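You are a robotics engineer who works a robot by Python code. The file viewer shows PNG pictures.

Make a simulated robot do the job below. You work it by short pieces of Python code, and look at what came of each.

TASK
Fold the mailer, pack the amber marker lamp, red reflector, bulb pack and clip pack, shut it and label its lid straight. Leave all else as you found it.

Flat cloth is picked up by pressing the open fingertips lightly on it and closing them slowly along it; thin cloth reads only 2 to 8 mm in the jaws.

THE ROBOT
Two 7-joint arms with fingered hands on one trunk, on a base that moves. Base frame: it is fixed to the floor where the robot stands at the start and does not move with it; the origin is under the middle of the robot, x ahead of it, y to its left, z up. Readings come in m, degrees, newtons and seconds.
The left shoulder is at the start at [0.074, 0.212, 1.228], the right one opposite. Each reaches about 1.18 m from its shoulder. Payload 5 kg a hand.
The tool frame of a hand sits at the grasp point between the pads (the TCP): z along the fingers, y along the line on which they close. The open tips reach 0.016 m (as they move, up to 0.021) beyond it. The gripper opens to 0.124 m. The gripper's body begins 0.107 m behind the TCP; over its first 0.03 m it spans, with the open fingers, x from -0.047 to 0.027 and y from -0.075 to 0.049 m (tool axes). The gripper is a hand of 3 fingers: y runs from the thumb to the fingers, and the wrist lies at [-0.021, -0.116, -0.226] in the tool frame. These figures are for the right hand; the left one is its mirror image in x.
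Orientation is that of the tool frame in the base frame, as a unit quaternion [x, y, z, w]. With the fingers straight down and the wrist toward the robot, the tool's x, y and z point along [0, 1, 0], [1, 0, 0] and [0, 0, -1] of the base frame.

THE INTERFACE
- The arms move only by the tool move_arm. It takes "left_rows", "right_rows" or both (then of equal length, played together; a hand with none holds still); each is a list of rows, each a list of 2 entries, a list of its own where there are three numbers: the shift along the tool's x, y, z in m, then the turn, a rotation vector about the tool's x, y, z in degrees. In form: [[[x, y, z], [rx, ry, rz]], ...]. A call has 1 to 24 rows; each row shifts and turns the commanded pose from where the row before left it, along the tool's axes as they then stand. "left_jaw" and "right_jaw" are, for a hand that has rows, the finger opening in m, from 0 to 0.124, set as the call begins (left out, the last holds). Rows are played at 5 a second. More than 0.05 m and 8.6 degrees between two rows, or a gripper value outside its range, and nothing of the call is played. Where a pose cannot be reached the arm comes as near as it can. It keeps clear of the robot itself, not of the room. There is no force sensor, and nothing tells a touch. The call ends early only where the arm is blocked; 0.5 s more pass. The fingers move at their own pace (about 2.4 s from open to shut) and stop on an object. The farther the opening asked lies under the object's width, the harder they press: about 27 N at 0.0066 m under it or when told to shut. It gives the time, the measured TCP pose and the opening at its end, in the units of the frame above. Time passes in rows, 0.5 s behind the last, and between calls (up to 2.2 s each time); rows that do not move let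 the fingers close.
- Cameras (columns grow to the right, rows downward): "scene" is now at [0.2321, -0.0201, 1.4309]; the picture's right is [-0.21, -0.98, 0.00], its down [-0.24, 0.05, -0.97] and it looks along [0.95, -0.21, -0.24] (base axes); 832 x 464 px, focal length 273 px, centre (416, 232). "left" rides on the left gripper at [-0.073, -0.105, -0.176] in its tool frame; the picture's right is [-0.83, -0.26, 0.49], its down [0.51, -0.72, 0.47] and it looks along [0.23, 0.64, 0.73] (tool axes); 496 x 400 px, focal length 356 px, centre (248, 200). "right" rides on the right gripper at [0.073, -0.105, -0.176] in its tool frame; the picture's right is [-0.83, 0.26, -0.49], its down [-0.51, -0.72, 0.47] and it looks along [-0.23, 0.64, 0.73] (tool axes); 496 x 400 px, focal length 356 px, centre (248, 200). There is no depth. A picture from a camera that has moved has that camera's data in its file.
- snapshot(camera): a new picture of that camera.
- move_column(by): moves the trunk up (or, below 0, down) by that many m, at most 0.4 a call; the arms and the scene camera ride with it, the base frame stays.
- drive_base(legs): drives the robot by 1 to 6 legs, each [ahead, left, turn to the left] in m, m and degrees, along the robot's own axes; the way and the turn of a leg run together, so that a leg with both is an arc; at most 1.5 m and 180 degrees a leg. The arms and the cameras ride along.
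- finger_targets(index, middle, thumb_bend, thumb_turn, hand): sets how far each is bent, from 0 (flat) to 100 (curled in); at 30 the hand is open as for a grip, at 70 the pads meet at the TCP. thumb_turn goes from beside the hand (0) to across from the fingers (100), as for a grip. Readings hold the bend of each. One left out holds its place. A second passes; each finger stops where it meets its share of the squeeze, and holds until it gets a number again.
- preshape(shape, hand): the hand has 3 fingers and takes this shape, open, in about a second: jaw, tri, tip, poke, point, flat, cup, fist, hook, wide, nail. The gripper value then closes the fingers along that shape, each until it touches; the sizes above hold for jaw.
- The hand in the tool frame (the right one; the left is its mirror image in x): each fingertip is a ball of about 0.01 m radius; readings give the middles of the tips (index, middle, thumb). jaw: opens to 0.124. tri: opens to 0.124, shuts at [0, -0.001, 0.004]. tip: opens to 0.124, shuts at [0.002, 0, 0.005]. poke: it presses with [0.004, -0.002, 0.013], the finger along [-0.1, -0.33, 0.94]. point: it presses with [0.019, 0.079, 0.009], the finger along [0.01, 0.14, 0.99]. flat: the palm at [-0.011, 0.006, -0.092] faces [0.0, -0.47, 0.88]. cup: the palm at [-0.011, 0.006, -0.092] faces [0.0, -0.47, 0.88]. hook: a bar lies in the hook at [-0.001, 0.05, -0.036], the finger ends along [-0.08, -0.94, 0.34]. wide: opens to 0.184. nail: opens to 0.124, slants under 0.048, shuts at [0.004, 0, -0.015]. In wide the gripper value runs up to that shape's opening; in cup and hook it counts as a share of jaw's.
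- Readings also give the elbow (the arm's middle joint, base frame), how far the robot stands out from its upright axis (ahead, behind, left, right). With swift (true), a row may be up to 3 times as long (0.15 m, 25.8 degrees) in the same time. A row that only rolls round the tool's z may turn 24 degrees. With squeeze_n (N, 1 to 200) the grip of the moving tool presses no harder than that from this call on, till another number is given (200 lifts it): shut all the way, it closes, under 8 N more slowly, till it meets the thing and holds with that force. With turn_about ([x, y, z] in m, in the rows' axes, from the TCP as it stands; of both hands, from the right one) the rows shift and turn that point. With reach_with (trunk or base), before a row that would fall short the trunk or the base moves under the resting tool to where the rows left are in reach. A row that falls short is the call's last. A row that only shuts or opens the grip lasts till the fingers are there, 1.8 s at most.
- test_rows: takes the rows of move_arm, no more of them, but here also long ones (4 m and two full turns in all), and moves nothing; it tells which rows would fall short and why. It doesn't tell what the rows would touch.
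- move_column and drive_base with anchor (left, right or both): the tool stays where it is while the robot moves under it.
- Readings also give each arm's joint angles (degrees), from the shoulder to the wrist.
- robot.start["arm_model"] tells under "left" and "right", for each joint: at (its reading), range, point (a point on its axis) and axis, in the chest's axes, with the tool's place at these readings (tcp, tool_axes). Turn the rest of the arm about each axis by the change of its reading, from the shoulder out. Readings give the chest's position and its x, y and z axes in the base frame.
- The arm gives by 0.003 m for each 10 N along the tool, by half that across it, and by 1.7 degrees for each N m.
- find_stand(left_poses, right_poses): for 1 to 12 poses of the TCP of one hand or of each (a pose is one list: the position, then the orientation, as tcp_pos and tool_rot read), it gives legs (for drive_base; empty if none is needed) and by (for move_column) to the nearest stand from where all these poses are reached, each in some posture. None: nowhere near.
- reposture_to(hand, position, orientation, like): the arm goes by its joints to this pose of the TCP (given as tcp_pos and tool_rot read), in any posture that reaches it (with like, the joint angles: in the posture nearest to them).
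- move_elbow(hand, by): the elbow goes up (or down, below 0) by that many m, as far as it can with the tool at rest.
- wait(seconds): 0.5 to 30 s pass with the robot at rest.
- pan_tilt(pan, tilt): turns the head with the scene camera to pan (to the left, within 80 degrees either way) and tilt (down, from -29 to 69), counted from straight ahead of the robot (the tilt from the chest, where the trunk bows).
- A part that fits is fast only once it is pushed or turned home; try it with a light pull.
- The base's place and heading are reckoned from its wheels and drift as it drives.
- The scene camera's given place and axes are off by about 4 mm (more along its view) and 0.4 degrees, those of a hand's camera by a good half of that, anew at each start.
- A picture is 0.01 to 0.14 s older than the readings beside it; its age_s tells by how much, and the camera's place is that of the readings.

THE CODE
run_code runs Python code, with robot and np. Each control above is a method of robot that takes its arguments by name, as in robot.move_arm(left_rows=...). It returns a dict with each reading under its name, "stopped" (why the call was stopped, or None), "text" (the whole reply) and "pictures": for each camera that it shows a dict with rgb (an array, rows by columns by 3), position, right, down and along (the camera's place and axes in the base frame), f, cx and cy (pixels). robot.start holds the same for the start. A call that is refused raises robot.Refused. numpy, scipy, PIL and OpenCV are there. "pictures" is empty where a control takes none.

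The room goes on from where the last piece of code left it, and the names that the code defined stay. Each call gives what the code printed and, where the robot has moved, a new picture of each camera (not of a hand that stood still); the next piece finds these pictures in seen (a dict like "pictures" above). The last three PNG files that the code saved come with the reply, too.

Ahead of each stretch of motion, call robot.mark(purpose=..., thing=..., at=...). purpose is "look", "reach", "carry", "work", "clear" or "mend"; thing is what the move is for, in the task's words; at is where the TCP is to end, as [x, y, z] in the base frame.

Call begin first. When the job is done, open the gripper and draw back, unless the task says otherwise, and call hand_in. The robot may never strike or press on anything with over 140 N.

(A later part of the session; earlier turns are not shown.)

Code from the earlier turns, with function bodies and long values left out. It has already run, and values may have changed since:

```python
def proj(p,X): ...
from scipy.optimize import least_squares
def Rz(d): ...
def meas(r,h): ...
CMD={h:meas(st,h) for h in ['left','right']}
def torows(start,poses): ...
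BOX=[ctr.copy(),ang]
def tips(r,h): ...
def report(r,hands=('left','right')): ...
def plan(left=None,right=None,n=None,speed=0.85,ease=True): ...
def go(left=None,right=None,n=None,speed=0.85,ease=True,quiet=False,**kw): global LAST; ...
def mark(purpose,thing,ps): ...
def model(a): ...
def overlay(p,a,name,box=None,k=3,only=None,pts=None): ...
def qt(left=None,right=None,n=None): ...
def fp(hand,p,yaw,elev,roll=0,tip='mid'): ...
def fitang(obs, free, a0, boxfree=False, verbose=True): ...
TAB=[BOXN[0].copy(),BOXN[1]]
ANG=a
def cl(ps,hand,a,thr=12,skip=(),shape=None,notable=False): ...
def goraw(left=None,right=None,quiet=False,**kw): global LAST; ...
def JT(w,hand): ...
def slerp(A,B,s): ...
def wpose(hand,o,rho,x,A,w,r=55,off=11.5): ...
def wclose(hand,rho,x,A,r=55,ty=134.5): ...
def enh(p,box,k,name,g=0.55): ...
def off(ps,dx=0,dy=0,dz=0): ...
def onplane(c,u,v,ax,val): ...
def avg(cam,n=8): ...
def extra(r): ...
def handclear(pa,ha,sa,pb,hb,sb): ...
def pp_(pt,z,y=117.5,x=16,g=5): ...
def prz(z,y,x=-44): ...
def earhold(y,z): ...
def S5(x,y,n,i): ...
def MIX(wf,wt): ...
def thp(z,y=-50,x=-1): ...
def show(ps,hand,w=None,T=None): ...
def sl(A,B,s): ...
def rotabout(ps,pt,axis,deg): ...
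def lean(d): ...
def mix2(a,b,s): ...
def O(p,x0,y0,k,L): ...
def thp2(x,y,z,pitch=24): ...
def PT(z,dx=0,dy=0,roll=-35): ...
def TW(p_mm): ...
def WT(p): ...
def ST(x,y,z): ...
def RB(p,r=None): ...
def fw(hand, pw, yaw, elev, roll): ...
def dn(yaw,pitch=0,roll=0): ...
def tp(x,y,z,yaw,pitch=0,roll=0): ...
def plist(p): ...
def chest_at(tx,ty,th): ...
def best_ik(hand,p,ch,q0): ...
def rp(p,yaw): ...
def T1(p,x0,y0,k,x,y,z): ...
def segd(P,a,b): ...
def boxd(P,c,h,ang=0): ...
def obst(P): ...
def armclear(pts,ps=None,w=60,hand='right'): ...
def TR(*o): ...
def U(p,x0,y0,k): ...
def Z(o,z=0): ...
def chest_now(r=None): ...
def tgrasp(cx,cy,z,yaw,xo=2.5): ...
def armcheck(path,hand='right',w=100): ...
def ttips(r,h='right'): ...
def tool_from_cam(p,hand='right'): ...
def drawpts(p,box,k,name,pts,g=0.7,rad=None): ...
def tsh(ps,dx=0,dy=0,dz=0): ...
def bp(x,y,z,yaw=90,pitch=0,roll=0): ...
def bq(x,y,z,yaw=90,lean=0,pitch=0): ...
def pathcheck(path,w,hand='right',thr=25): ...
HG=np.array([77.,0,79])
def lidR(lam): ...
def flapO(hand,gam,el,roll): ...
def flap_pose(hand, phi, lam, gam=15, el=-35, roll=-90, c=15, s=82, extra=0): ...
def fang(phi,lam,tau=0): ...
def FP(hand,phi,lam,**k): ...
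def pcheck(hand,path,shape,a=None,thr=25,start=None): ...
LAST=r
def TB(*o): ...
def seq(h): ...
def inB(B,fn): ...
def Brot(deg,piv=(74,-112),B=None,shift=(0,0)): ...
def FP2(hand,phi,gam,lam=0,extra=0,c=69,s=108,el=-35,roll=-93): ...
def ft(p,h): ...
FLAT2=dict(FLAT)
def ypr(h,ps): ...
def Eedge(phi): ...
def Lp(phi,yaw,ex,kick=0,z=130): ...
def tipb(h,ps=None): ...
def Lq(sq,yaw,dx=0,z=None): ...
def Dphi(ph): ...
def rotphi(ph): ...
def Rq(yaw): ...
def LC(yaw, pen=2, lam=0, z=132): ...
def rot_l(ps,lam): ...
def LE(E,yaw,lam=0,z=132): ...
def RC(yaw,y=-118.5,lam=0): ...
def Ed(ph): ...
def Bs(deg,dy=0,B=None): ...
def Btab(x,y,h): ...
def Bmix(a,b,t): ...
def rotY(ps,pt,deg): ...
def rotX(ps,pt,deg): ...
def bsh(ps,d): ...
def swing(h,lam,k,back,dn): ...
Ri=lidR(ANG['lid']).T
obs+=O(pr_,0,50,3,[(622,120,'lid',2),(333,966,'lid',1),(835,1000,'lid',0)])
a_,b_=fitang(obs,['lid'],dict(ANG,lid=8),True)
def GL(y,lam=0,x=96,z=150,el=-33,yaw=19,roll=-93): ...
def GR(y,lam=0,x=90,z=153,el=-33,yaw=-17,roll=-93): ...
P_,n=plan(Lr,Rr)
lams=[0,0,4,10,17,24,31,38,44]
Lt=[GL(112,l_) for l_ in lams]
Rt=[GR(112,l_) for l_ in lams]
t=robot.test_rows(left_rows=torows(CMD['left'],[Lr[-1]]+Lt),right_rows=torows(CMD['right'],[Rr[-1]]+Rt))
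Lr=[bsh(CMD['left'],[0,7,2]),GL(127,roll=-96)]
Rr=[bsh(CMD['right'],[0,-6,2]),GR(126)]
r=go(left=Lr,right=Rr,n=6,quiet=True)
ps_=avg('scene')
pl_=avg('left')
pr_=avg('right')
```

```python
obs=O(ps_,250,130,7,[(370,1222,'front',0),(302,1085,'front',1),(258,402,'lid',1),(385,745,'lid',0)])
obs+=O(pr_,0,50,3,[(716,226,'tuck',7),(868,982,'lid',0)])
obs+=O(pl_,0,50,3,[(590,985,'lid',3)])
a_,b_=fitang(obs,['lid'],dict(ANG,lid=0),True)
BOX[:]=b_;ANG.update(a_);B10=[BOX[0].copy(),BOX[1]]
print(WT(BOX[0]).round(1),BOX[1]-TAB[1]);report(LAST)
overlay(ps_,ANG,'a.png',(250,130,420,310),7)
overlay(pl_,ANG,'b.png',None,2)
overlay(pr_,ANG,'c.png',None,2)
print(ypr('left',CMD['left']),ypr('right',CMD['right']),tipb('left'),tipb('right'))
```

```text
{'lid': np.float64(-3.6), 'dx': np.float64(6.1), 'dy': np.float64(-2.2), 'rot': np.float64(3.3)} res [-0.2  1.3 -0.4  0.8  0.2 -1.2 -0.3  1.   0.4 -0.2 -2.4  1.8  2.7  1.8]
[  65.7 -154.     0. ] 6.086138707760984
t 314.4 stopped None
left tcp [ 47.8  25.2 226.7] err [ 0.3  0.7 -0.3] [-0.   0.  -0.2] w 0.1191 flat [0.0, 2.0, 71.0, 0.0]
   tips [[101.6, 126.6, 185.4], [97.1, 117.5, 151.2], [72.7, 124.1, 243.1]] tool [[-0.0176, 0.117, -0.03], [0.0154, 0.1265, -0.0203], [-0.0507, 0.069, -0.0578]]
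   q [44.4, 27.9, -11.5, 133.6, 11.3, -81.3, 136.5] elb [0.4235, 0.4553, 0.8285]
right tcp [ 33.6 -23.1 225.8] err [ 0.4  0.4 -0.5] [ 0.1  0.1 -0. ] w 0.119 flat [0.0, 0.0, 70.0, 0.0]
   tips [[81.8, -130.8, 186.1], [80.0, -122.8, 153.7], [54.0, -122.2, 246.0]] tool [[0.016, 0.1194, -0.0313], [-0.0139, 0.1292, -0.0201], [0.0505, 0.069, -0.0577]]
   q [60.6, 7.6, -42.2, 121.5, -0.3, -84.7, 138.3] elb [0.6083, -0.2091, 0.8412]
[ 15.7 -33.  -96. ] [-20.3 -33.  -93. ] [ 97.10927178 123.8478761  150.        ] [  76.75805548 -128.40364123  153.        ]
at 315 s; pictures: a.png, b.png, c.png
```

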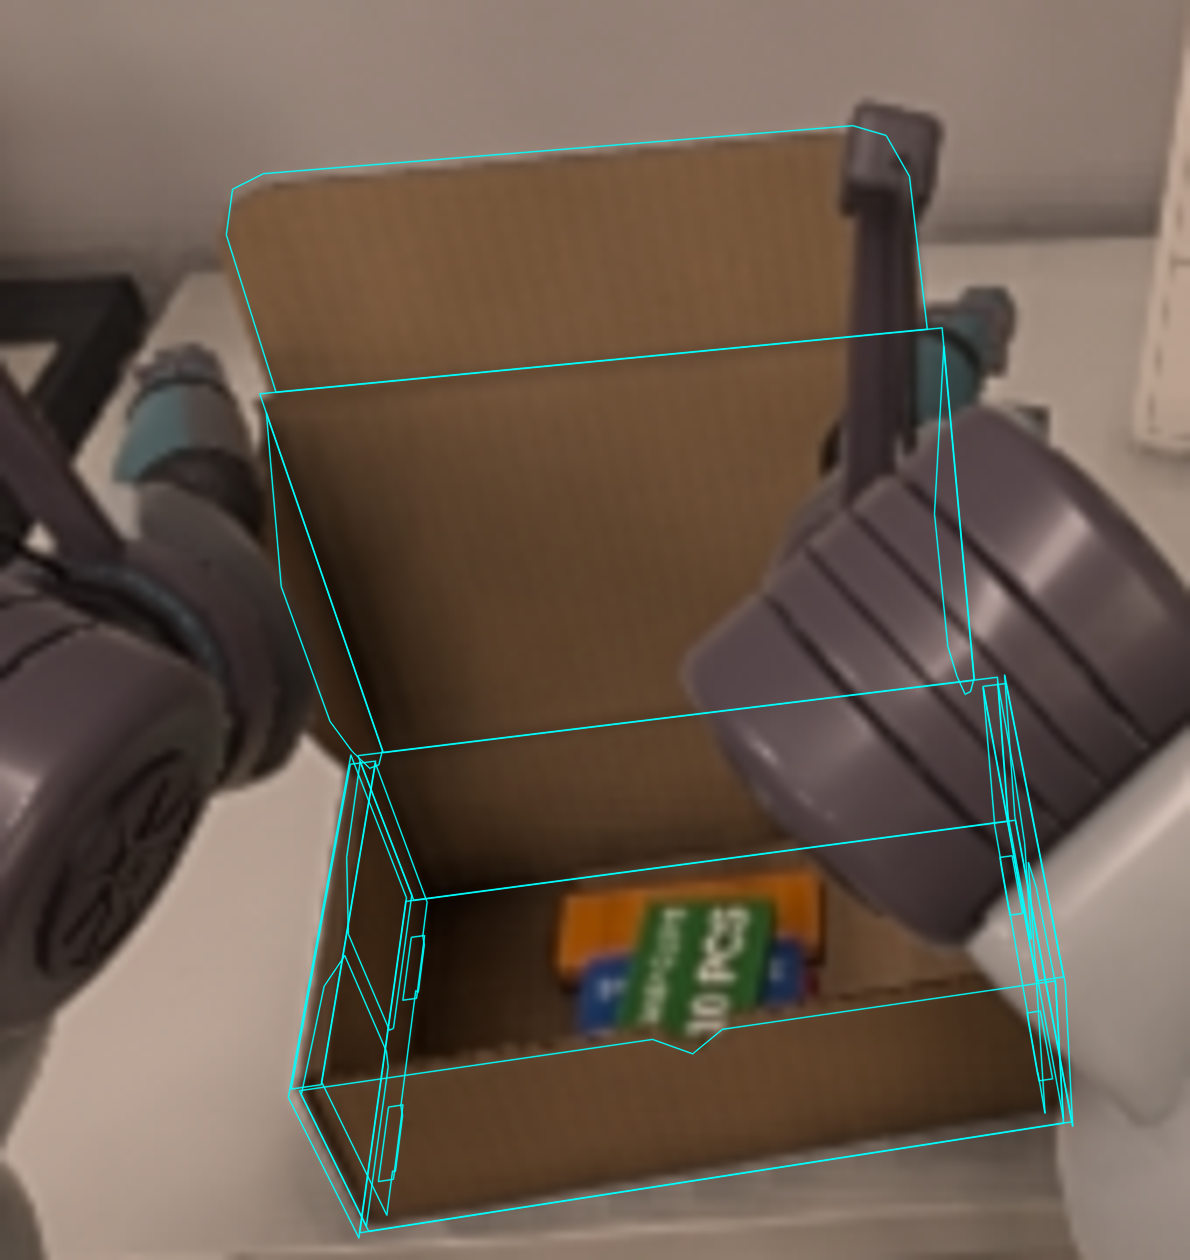

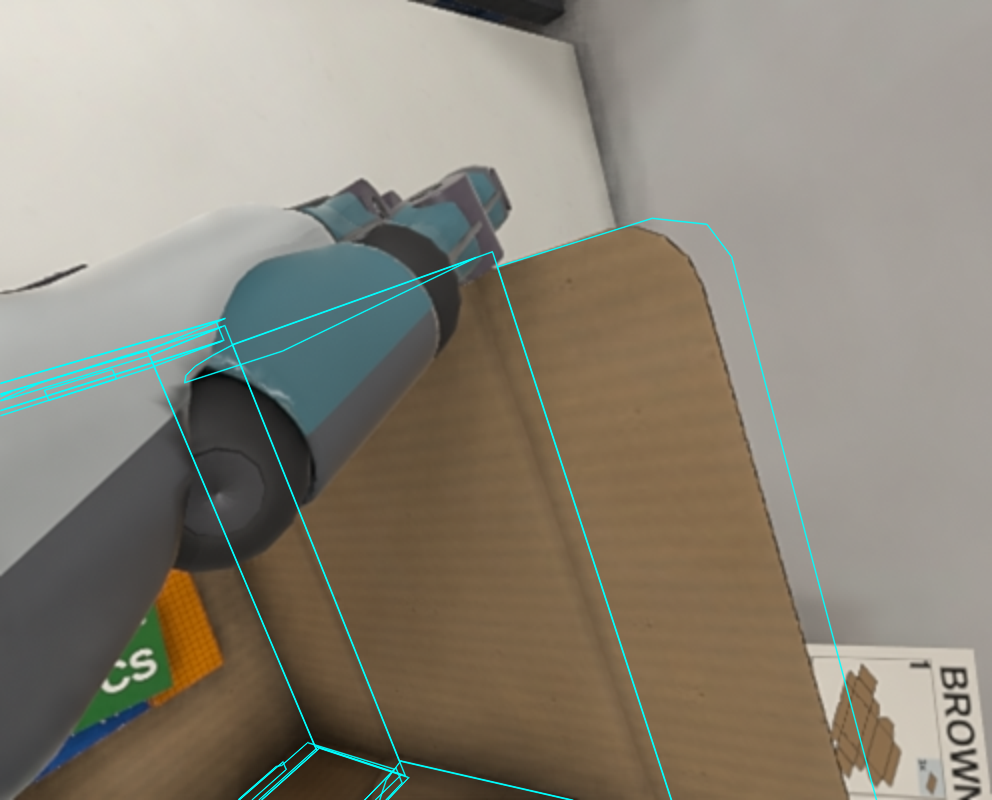

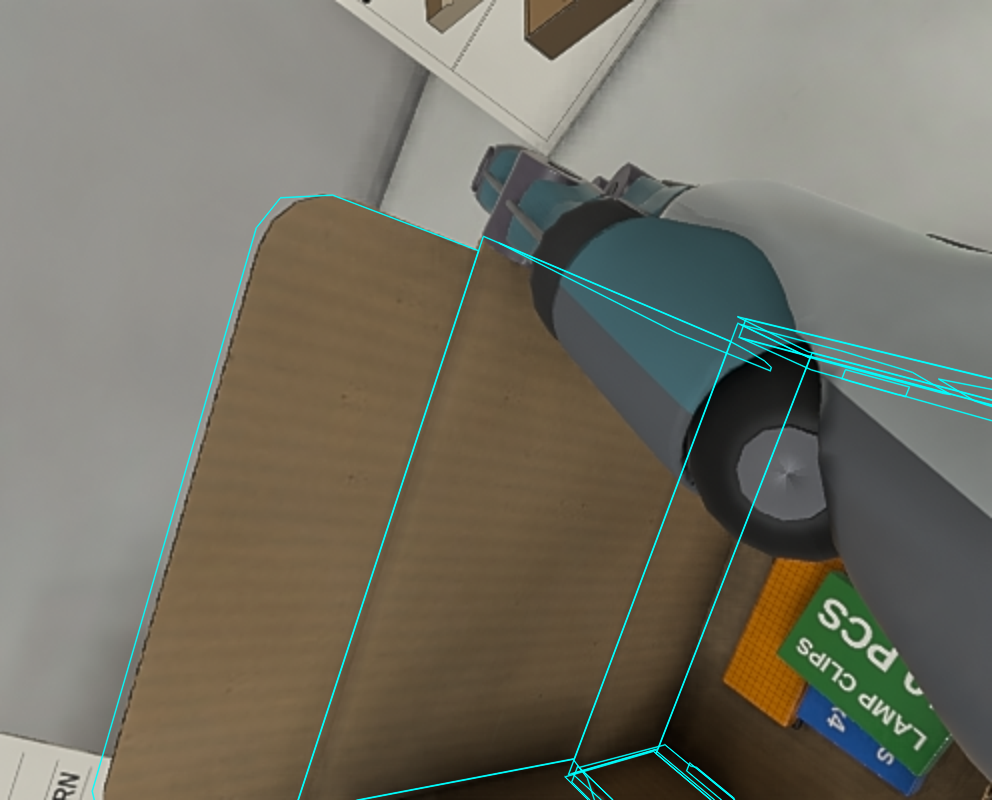

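```python
ANG['lid']=-2
def GL(y,lam=0,dn=0,x=97,z=150,el=-33,yaw=19,roll=-96): return rot_l(fp('left',[x,y,z-dn],yaw,el,roll),lam)
def GR(y,lam=0,dn=0,x=90,z=153,el=-33,yaw=-17,roll=-93): return rot_l(fp('right',[x,-y,z-dn],yaw,el,roll),lam)
Lt=[GL(125,yaw=15.7),GL(125,yaw=16),GL(121,yaw=17.5),GL(114),GL(113.5,1.5,2),GL(113.5,6,3),GL(113.5,14,3.5)]
Rt=[GR(131,x=81,yaw=-13),GR(131,x=91,yaw=-12),GR(122,x=91,yaw=-15),GR(114),GR(113.5,1.5,2),GR(113.5,6,3),GR(113.5,14,3.5)]
more=[21,28,35,41,45]
t=robot.test_rows(left_rows=torows(CMD['left'],Lt+[GL(113.5,l_,3.5) for l_ in more]),right_rows=torows(CMD['right'],Rt+[GR(113.5,l_,3.5) for l_ in more]));print(t['text'])
if 'short' not in t['text']:
    mark('work','mailer lid',GL(113.5,45,3.5))
    r=goraw(left=Lt,right=Rt,quiet=True)
    ANG.update(lid=12)
    report(r)
    ps_=avg('scene');pl_=avg('left');pr_=avg('right')
    overlay(ps_,ANG,'a.png',(250,130,420,310),7)
    overlay(pl_,ANG,'b.png',(0,50,496,400),3)
    overlay(pr_,ANG,'c.png',(0,50,496,400),3)
```

```text
every row is in reach
left fingertips at the last pose, as now bent (base frame): [[0.892, 0.353, 0.988], [0.913, 0.357, 0.96], [0.834, 0.331, 1.009]]
right fingertips at the last pose, as now bent (base frame): [[0.95, 0.129, 0.987], [0.967, 0.141, 0.962], [0.888, 0.117, 1.009]]
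t 316.6 stopped None
left tcp [ 19.1  15.4 213.2] err [ 0.3  4.  -0.2] [-0.5  0.3  0.8] w 0.1191 flat [0.0, 0.0, 71.0, 0.0]
   tips [[75.6, 122.1, 185.7], [79.8, 119.1, 150.9], [33.2, 115.3, 235.7]] tool [[-0.0169, 0.1187, -0.0308], [0.0152, 0.1321, -0.0253], [-0.0507, 0.069, -0.0578]]
   q [34.4, 25.5, -15.2, 136.0, -9.5, -65.4, 140.7] elb [0.3525, 0.4309, 0.7973]
right tcp [  5.2 -13.4 209.2] err [-1.6 -2.1 -0.5] [-0.2 -0.6 -0.4] w 0.119 flat [0.0, 0.0, 70.0, 0.0]
   tips [[67.5, -117.8, 186.7], [70.9, -119.0, 150.9], [25.6, -110.8, 236.4]] tool [[0.0175, 0.1185, -0.0307], [-0.0148, 0.1339, -0.0269], [0.0505, 0.069, -0.0577]]
   q [54.6, 13.3, -47.3, 123.8, -11.3, -67.3, 141.5] elb [0.564, -0.259, 0.8175]
at 317 s; pictures: scene, right, left, a.png, b.png, c.png
```

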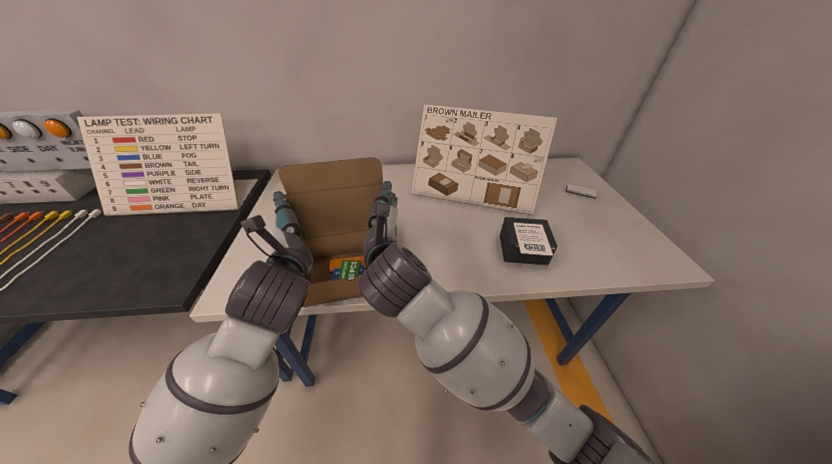

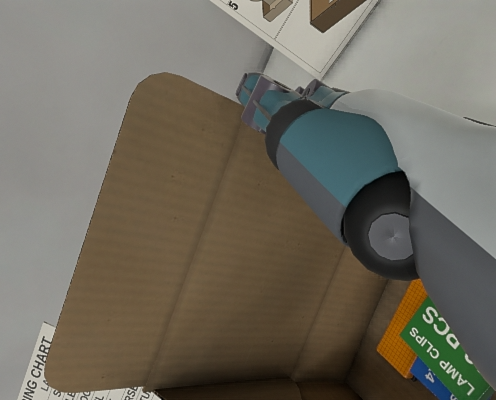

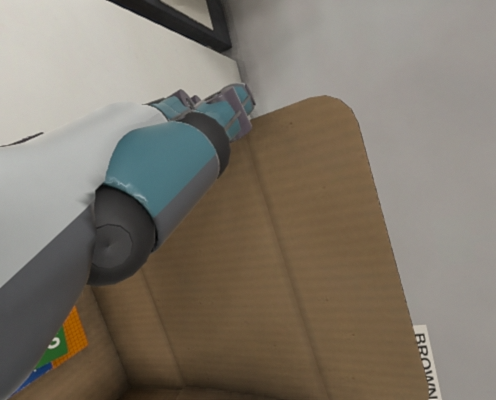

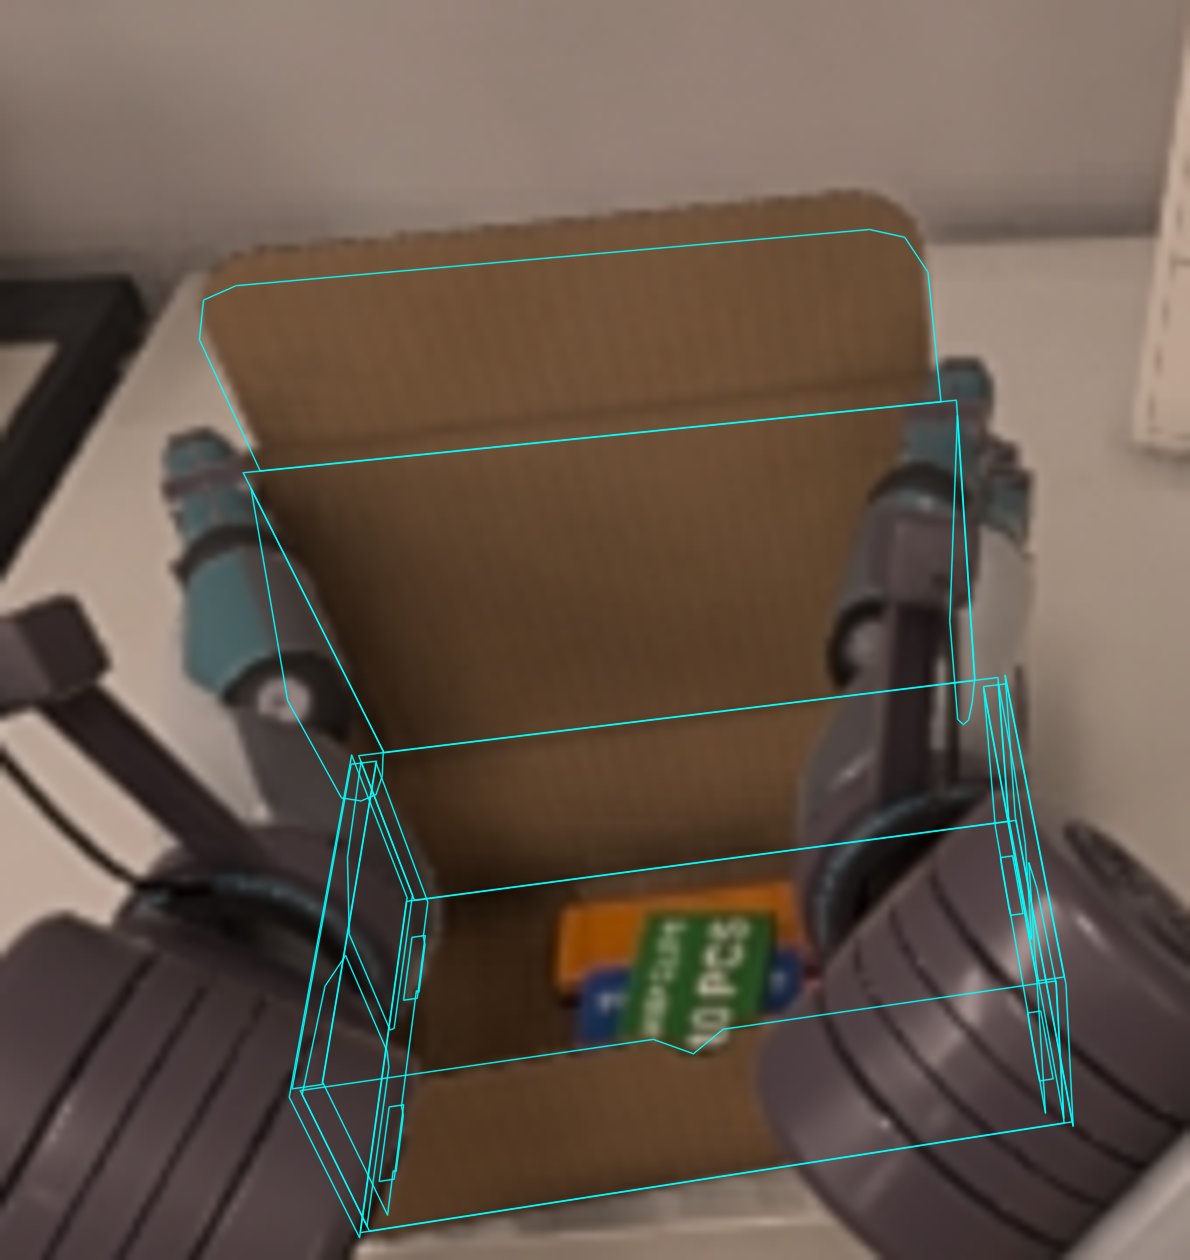

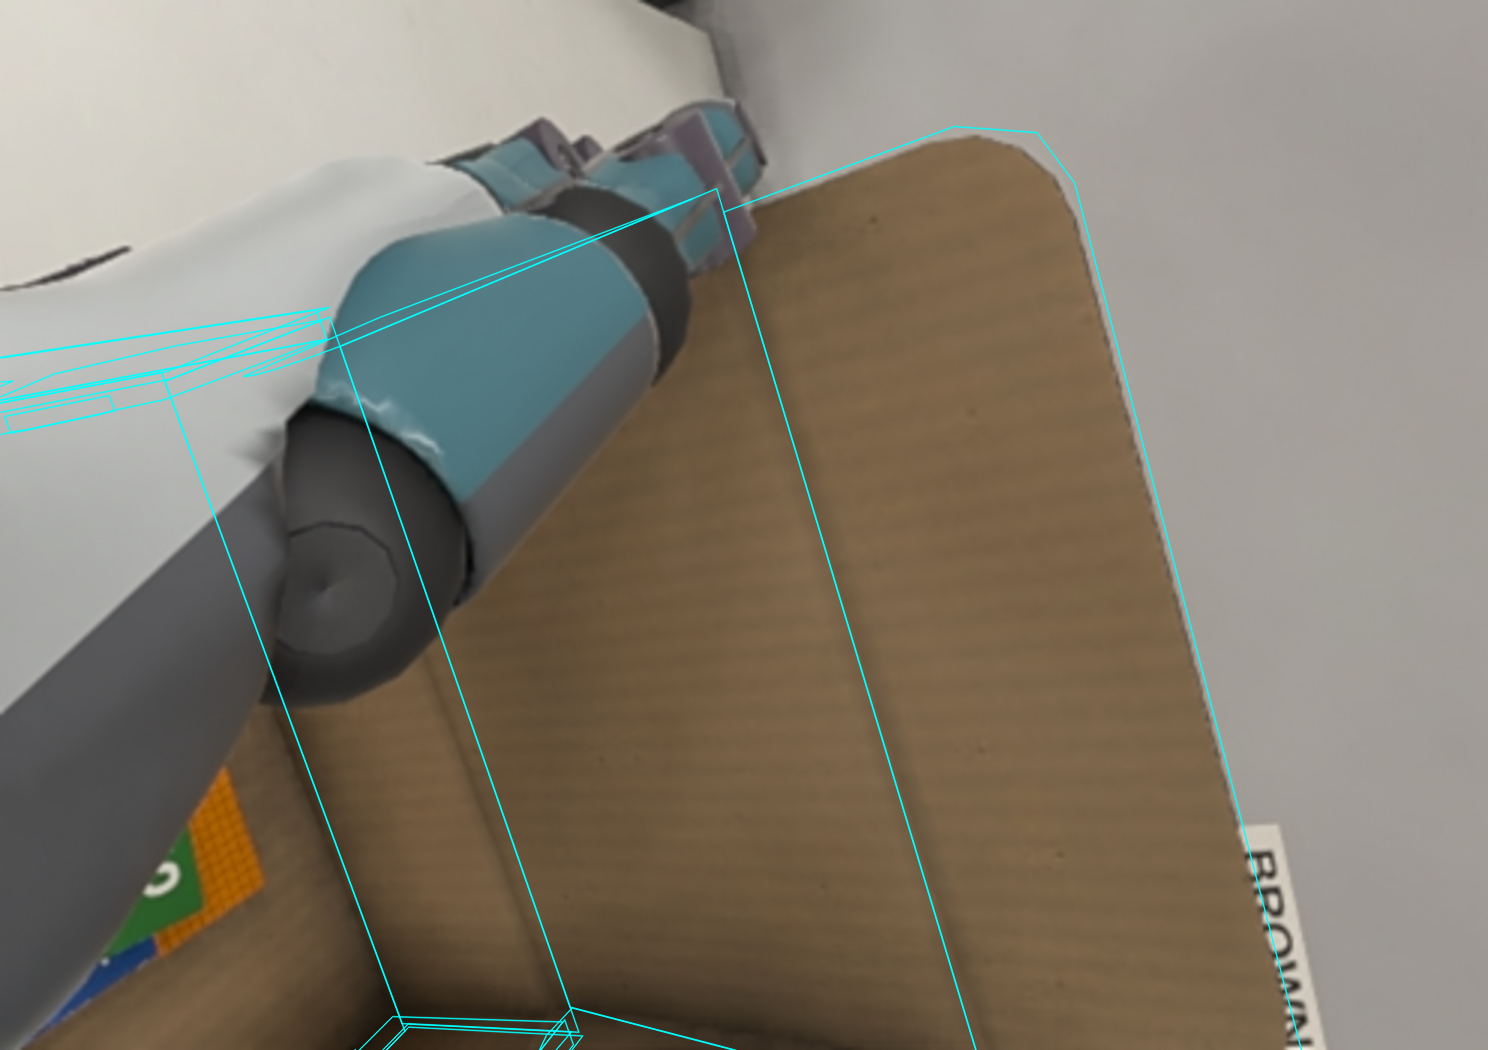

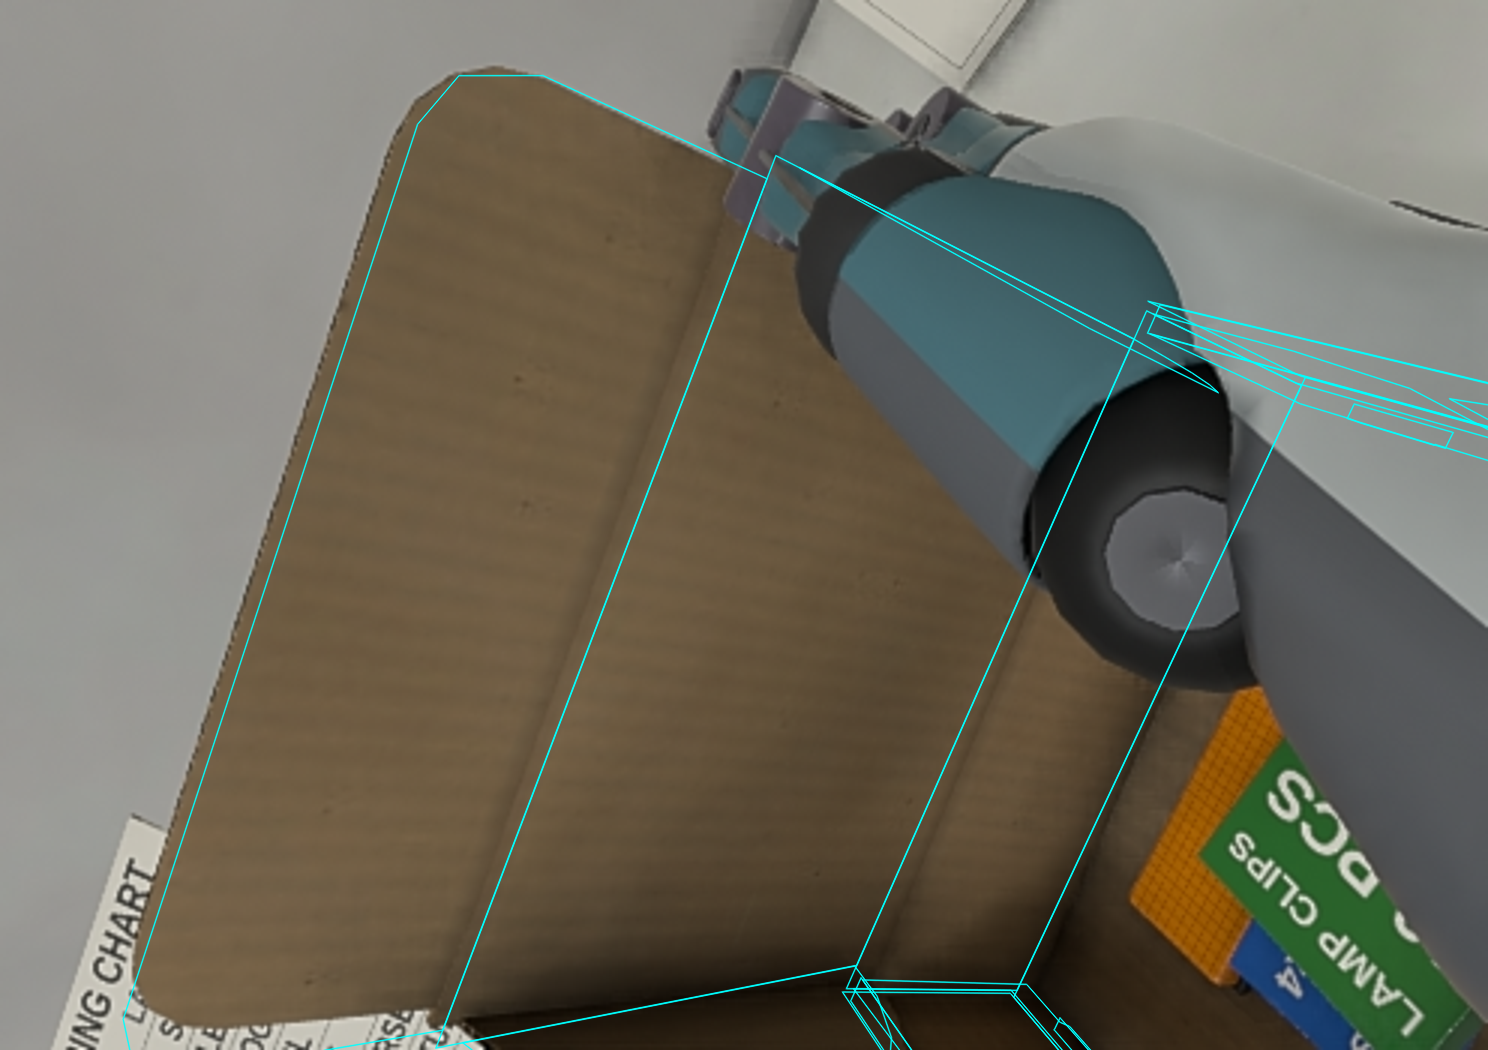

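```python
enh(ps_,(250,130,420,310),7,'a.png',0.5)
enh(pr_,(0,250,496,400),3,'c.png',0.4)
enh(pl_,(0,250,496,400),3,'b.png',0.4)
```

```text
at 317 s; pictures: a.png, c.png, b.png
```

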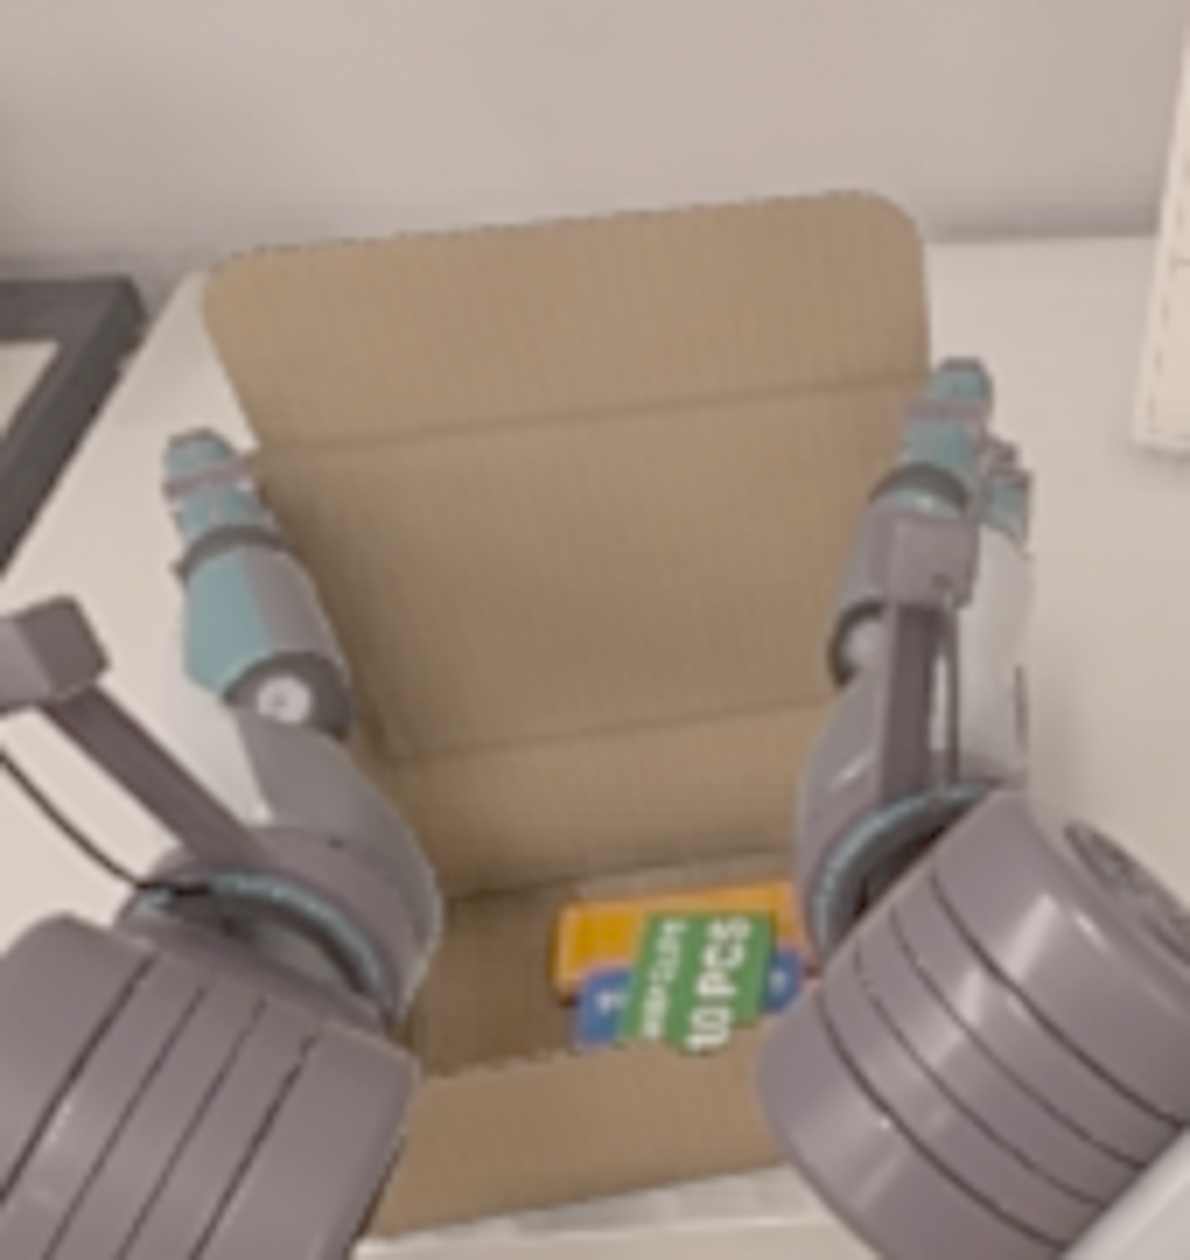

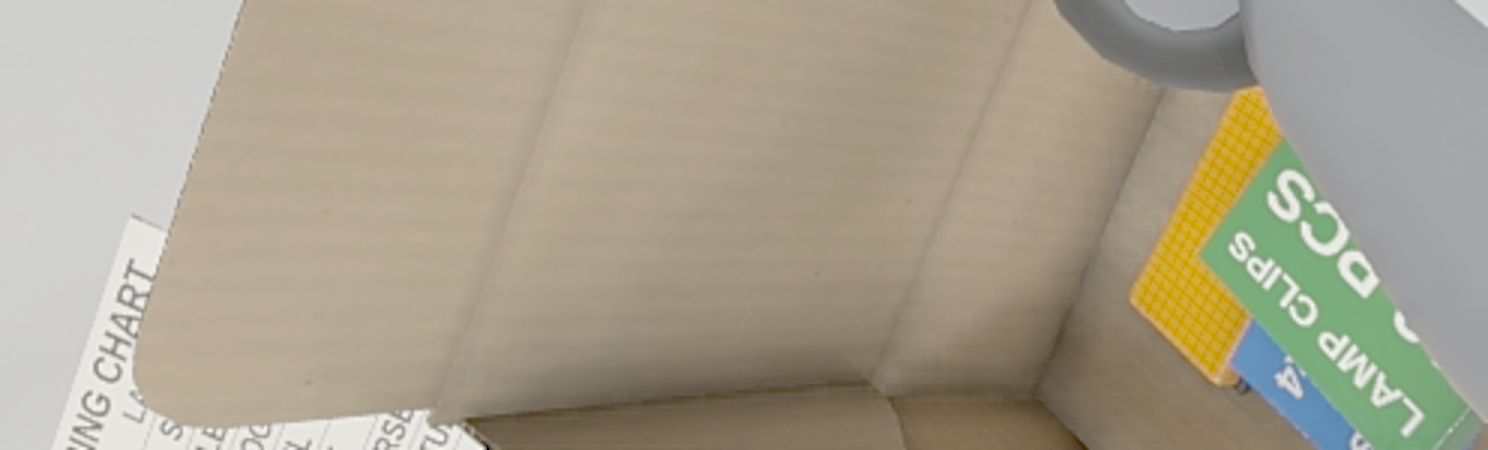

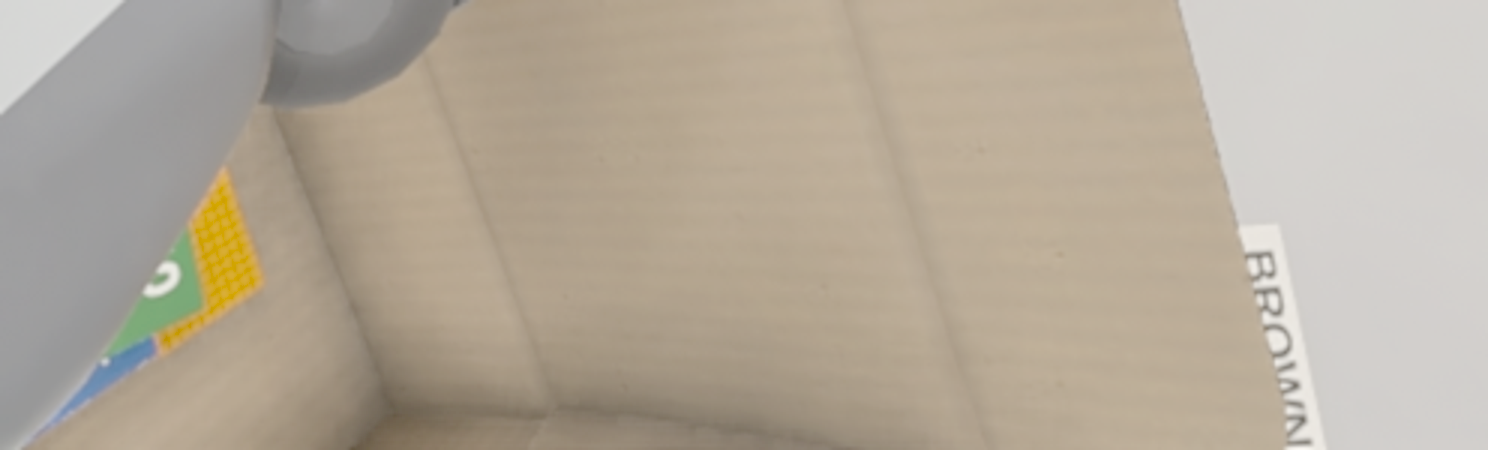

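```python
def fitl(pts,lines,free,a0,boxfree=True,verbose=True):
    b0=[BOX[0].copy(),BOX[1]]
    def setup(x):
        a=dict(a0);a.update(zip(free,x[:len(free)]));b=b0
        if boxfree: b=[b0[0]+Rz(b0[1])@np.array([x[-3],x[-2],0])/1000,b0[1]+x[-1]]
        return a,b
    def res(x):
        a,b=setup(x);M=model(a);o=[];f=lambda p,n,i:proj(p,b[0]+Rz(b[1])@M[n][i]/1000)
        for p,u,v,n,i in pts: o+=list((f(p,n,i)-[u,v])*(1 if p['rgb'].shape[1]>600 else 0.35))
        for p,u,v,n,(i,j) in lines:
            A_,B_=f(p,n,i),f(p,n,j);d=(B_-A_)/np.linalg.norm(B_-A_);o.append(((u-A_[0])*d[1]-(v-A_[1])*d[0])*(1 if p['rgb'].shape[1]>600 else 0.35))
        return np.r_[o,0.002*(x-x0)]
    x0=np.array([a0[k] for k in free]+([0,0,0] if boxfree else []),float)
    s_=least_squares(res,x0);a,b=setup(s_.x)
    if verbose: print(dict(zip(list(free)+(['dx','dy','rot'] if boxfree else []),s_.x.round(1).tolist())),'res',s_.fun[:-len(x0)].round(1))
    return a,b
ln=O(ps_,250,130,7,[(300,243,'tuck',(3,4)),(820,192,'tuck',(3,4)),(300,452,'lid',(1,2)),(880,385,'lid',(1,2)),(450,752,'lid',(0,3)),(800,700,'lid',(0,3)),(430,1080,'front',(1,5)),(600,1052,'front',(1,5)),(400,1228,'front',(0,6)),(760,1172,'front',(0,6)),(217,335,'tuck',(0,1)),(250,420,'tuck',(0,1)),(926,265,'tuck',(6,7)),(930,340,'tuck',(6,7))])
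pt=O(pr_,0,250,3,[(425,422,'lid',1),(872,383,'lid',0)])+O(pl_,0,250,3,[(555,410,'lid',3)])
a_,b_=fitl(pt,ln,['lid'],dict(ANG))
Bold=[BOX[0].copy(),BOX[1]]
BOX[:]=b_;ANG.update(a_);B11=[BOX[0].copy(),BOX[1]]
print(WT(BOX[0]).round(1),BOX[1]-TAB[1])
Ri=lidR(ANG['lid']).T
for h in ('left','right'): print(h,[(Ri@(t_-HG)).round(1).tolist() for t_ in tips(LAST,h)],ypr(h,CMD[h]))
overlay(ps_,ANG,'a.png',(250,130,420,310),7)
```

```text
{'lid': 7.1, 'dx': -2.7, 'dy': -0.7, 'rot': 0.8} res [-0.4 -0.1 -1.1 -0.9  1.4 -0.2  0.2  0.6 -0.9 -0.3 -0.2  0.7  0.1  0.3  1.2  0.6 -0.3 -0.1  0.2 -0.3]
[  63.1 -154.9    0. ] 6.874670290564019
left [[16.3, 121.6, 105.5], [16.1, 118.6, 70.4], [-19.7, 115.4, 160.4]] [  16.1  -19.7 -100.8]
right [[5.0, -118.1, 107.9], [4.0, -119.3, 72.0], [-30.3, -110.5, 162.4]] [-15.9 -19.5 -97.3]
at 317 s; pictures: a.png
```

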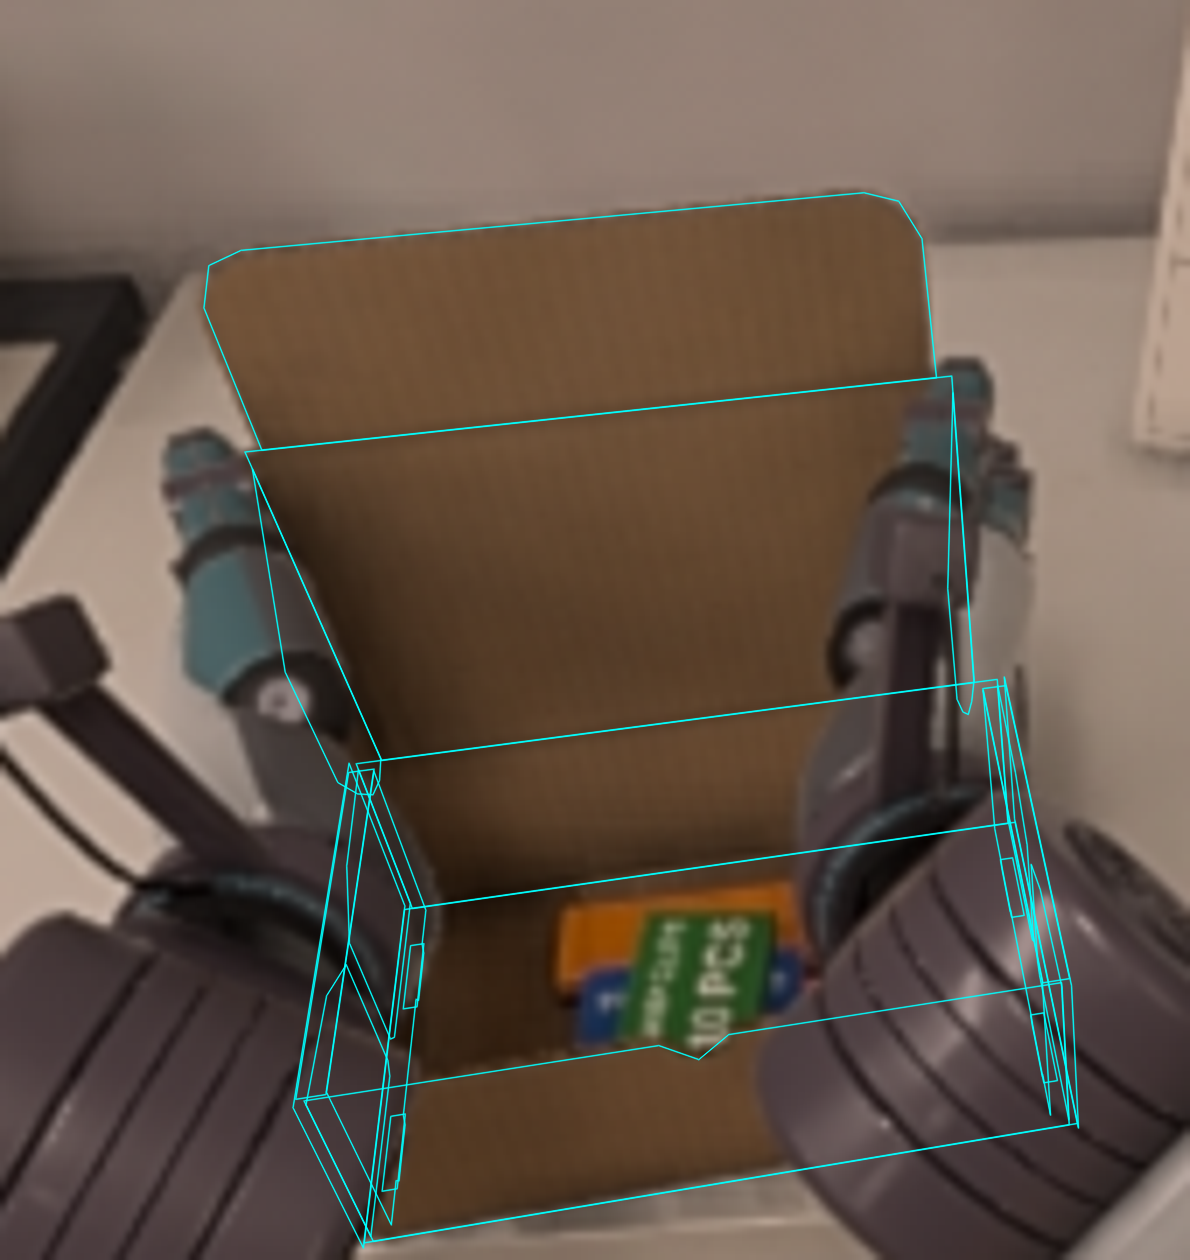

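```python
L0=CMD['left'];R0=CMD['right'];lam0=ANG['lid']
up=lidR(lam0)@np.array([0,0,1.])
def sw2(h,dl,sq,dn,back=0):
    p=bsh(L0 if h=='left' else R0,np.array([0,-sq if h=='left' else sq,0])-up*dn)
    return rot_l(rotY(p,HG+up*88,-back),dl)
SW=[(0,3.5,0),(0,6,0),(0.5,6,2),(3,6,3.5),(8,6,4),(14,6,4),(20,6,4)]
SW2=[(26,6,3,1.5),(31,6,2,3),(35,6,2,4.5),(38,6,2,6)]
Ls=[sw2('left',*x) for x in SW+SW2];Rs=[sw2('right',*x) for x in SW+SW2]
t=robot.test_rows(left_rows=torows(CMD['left'],Ls),right_rows=torows(CMD['right'],Rs));print(t['text'])
print(cl(Ls[-1],'left',fang(97,45),25,shape=FLAT2,skip=('dL','lid')),cl(Rs[-1],'right',fang(97,45),25,shape=FLAT2,skip=('dR','lid')),handclear(Ls[-1],'left',FLAT2,Rs[-1],'right',FLAT2)[0])
r=goraw(left=Ls[:7],right=Rs[:7],quiet=True)
ANG.update(lid=27)
report(r)
ps_=avg('scene');pl_=avg('left');pr_=avg('right')
overlay(ps_,ANG,'a.png',(250,140,420,320),7)
overlay(pl_,ANG,'b.png',(0,50,496,400),3)
overlay(pr_,ANG,'c.png',(0,50,496,400),3)
```

```text
left hand would fall short: row 11 (row 11: the arm would meet the robot's body; short by 0.004 m and 1.0 degrees; another posture of the arm reaches the last pose; with reach_with the robot looks for a place from which the rows are in reach)
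left fingertips at the last pose, as now bent (base frame): [[0.886, 0.345, 0.981], [0.908, 0.348, 0.955], [0.828, 0.323, 1.002]]
right fingertips at the last pose, as now bent (base frame): [[0.941, 0.132, 0.979], [0.962, 0.137, 0.952], [0.88, 0.119, 0.999]]
[(0, 'thumb', 'tuck'), (6, 'palmA', 'front'), (15, 'palmA', 'sL'), (16, 'palmA', 'iL'), (20, 'palmA', 'eFL'), (21, 'palmA', 'oL')] [(6, 'palmA', 'front'), (9, 'thumb', 'tuck'), (13, 'palmA', 'iR'), (13, 'palmA', 'sR'), (17, 'palmA', 'eFR'), (18, 'palmA', 'oR')] (47, 'wrist', 'wrist')
t 318.7 stopped None
left tcp [-18.1  11.7 184.5] err [1.  5.9 1.7] [-1.1  0.8  1.9] w 0.1191 flat [0.0, 0.0, 71.0, 0.0]
   tips [[44.2, 116.8, 180.1], [60.9, 116.5, 150.9], [-12.7, 110.9, 212.8]] tool [[-0.0159, 0.1175, -0.0299], [0.0137, 0.1325, -0.0247], [-0.0507, 0.069, -0.0578]]
   q [19.0, 14.9, -11.1, 131.3, -36.7, -31.8, 146.7] elb [0.2411, 0.3368, 0.7619]
right tcp [-29.7 -10.2 178. ] err [-0.3 -5.5  2.8] [-1.2 -0.8 -1.5] w 0.0 flat [0.0, 0.0, 70.0, 0.0]
   tips [[33.2, -118.0, 179.1], [48.0, -117.4, 148.8], [-23.3, -107.5, 211.6]] tool [[0.0171, 0.1195, -0.0316], [-0.0137, 0.1323, -0.0262], [0.0505, 0.069, -0.0577]]
   q [38.5, 12.0, -44.9, 120.3, -41.9, -38.8, 150.0] elb [0.4424, -0.2585, 0.7679]
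at 319 s; pictures: scene, right, left, a.png, b.png, c.png
```

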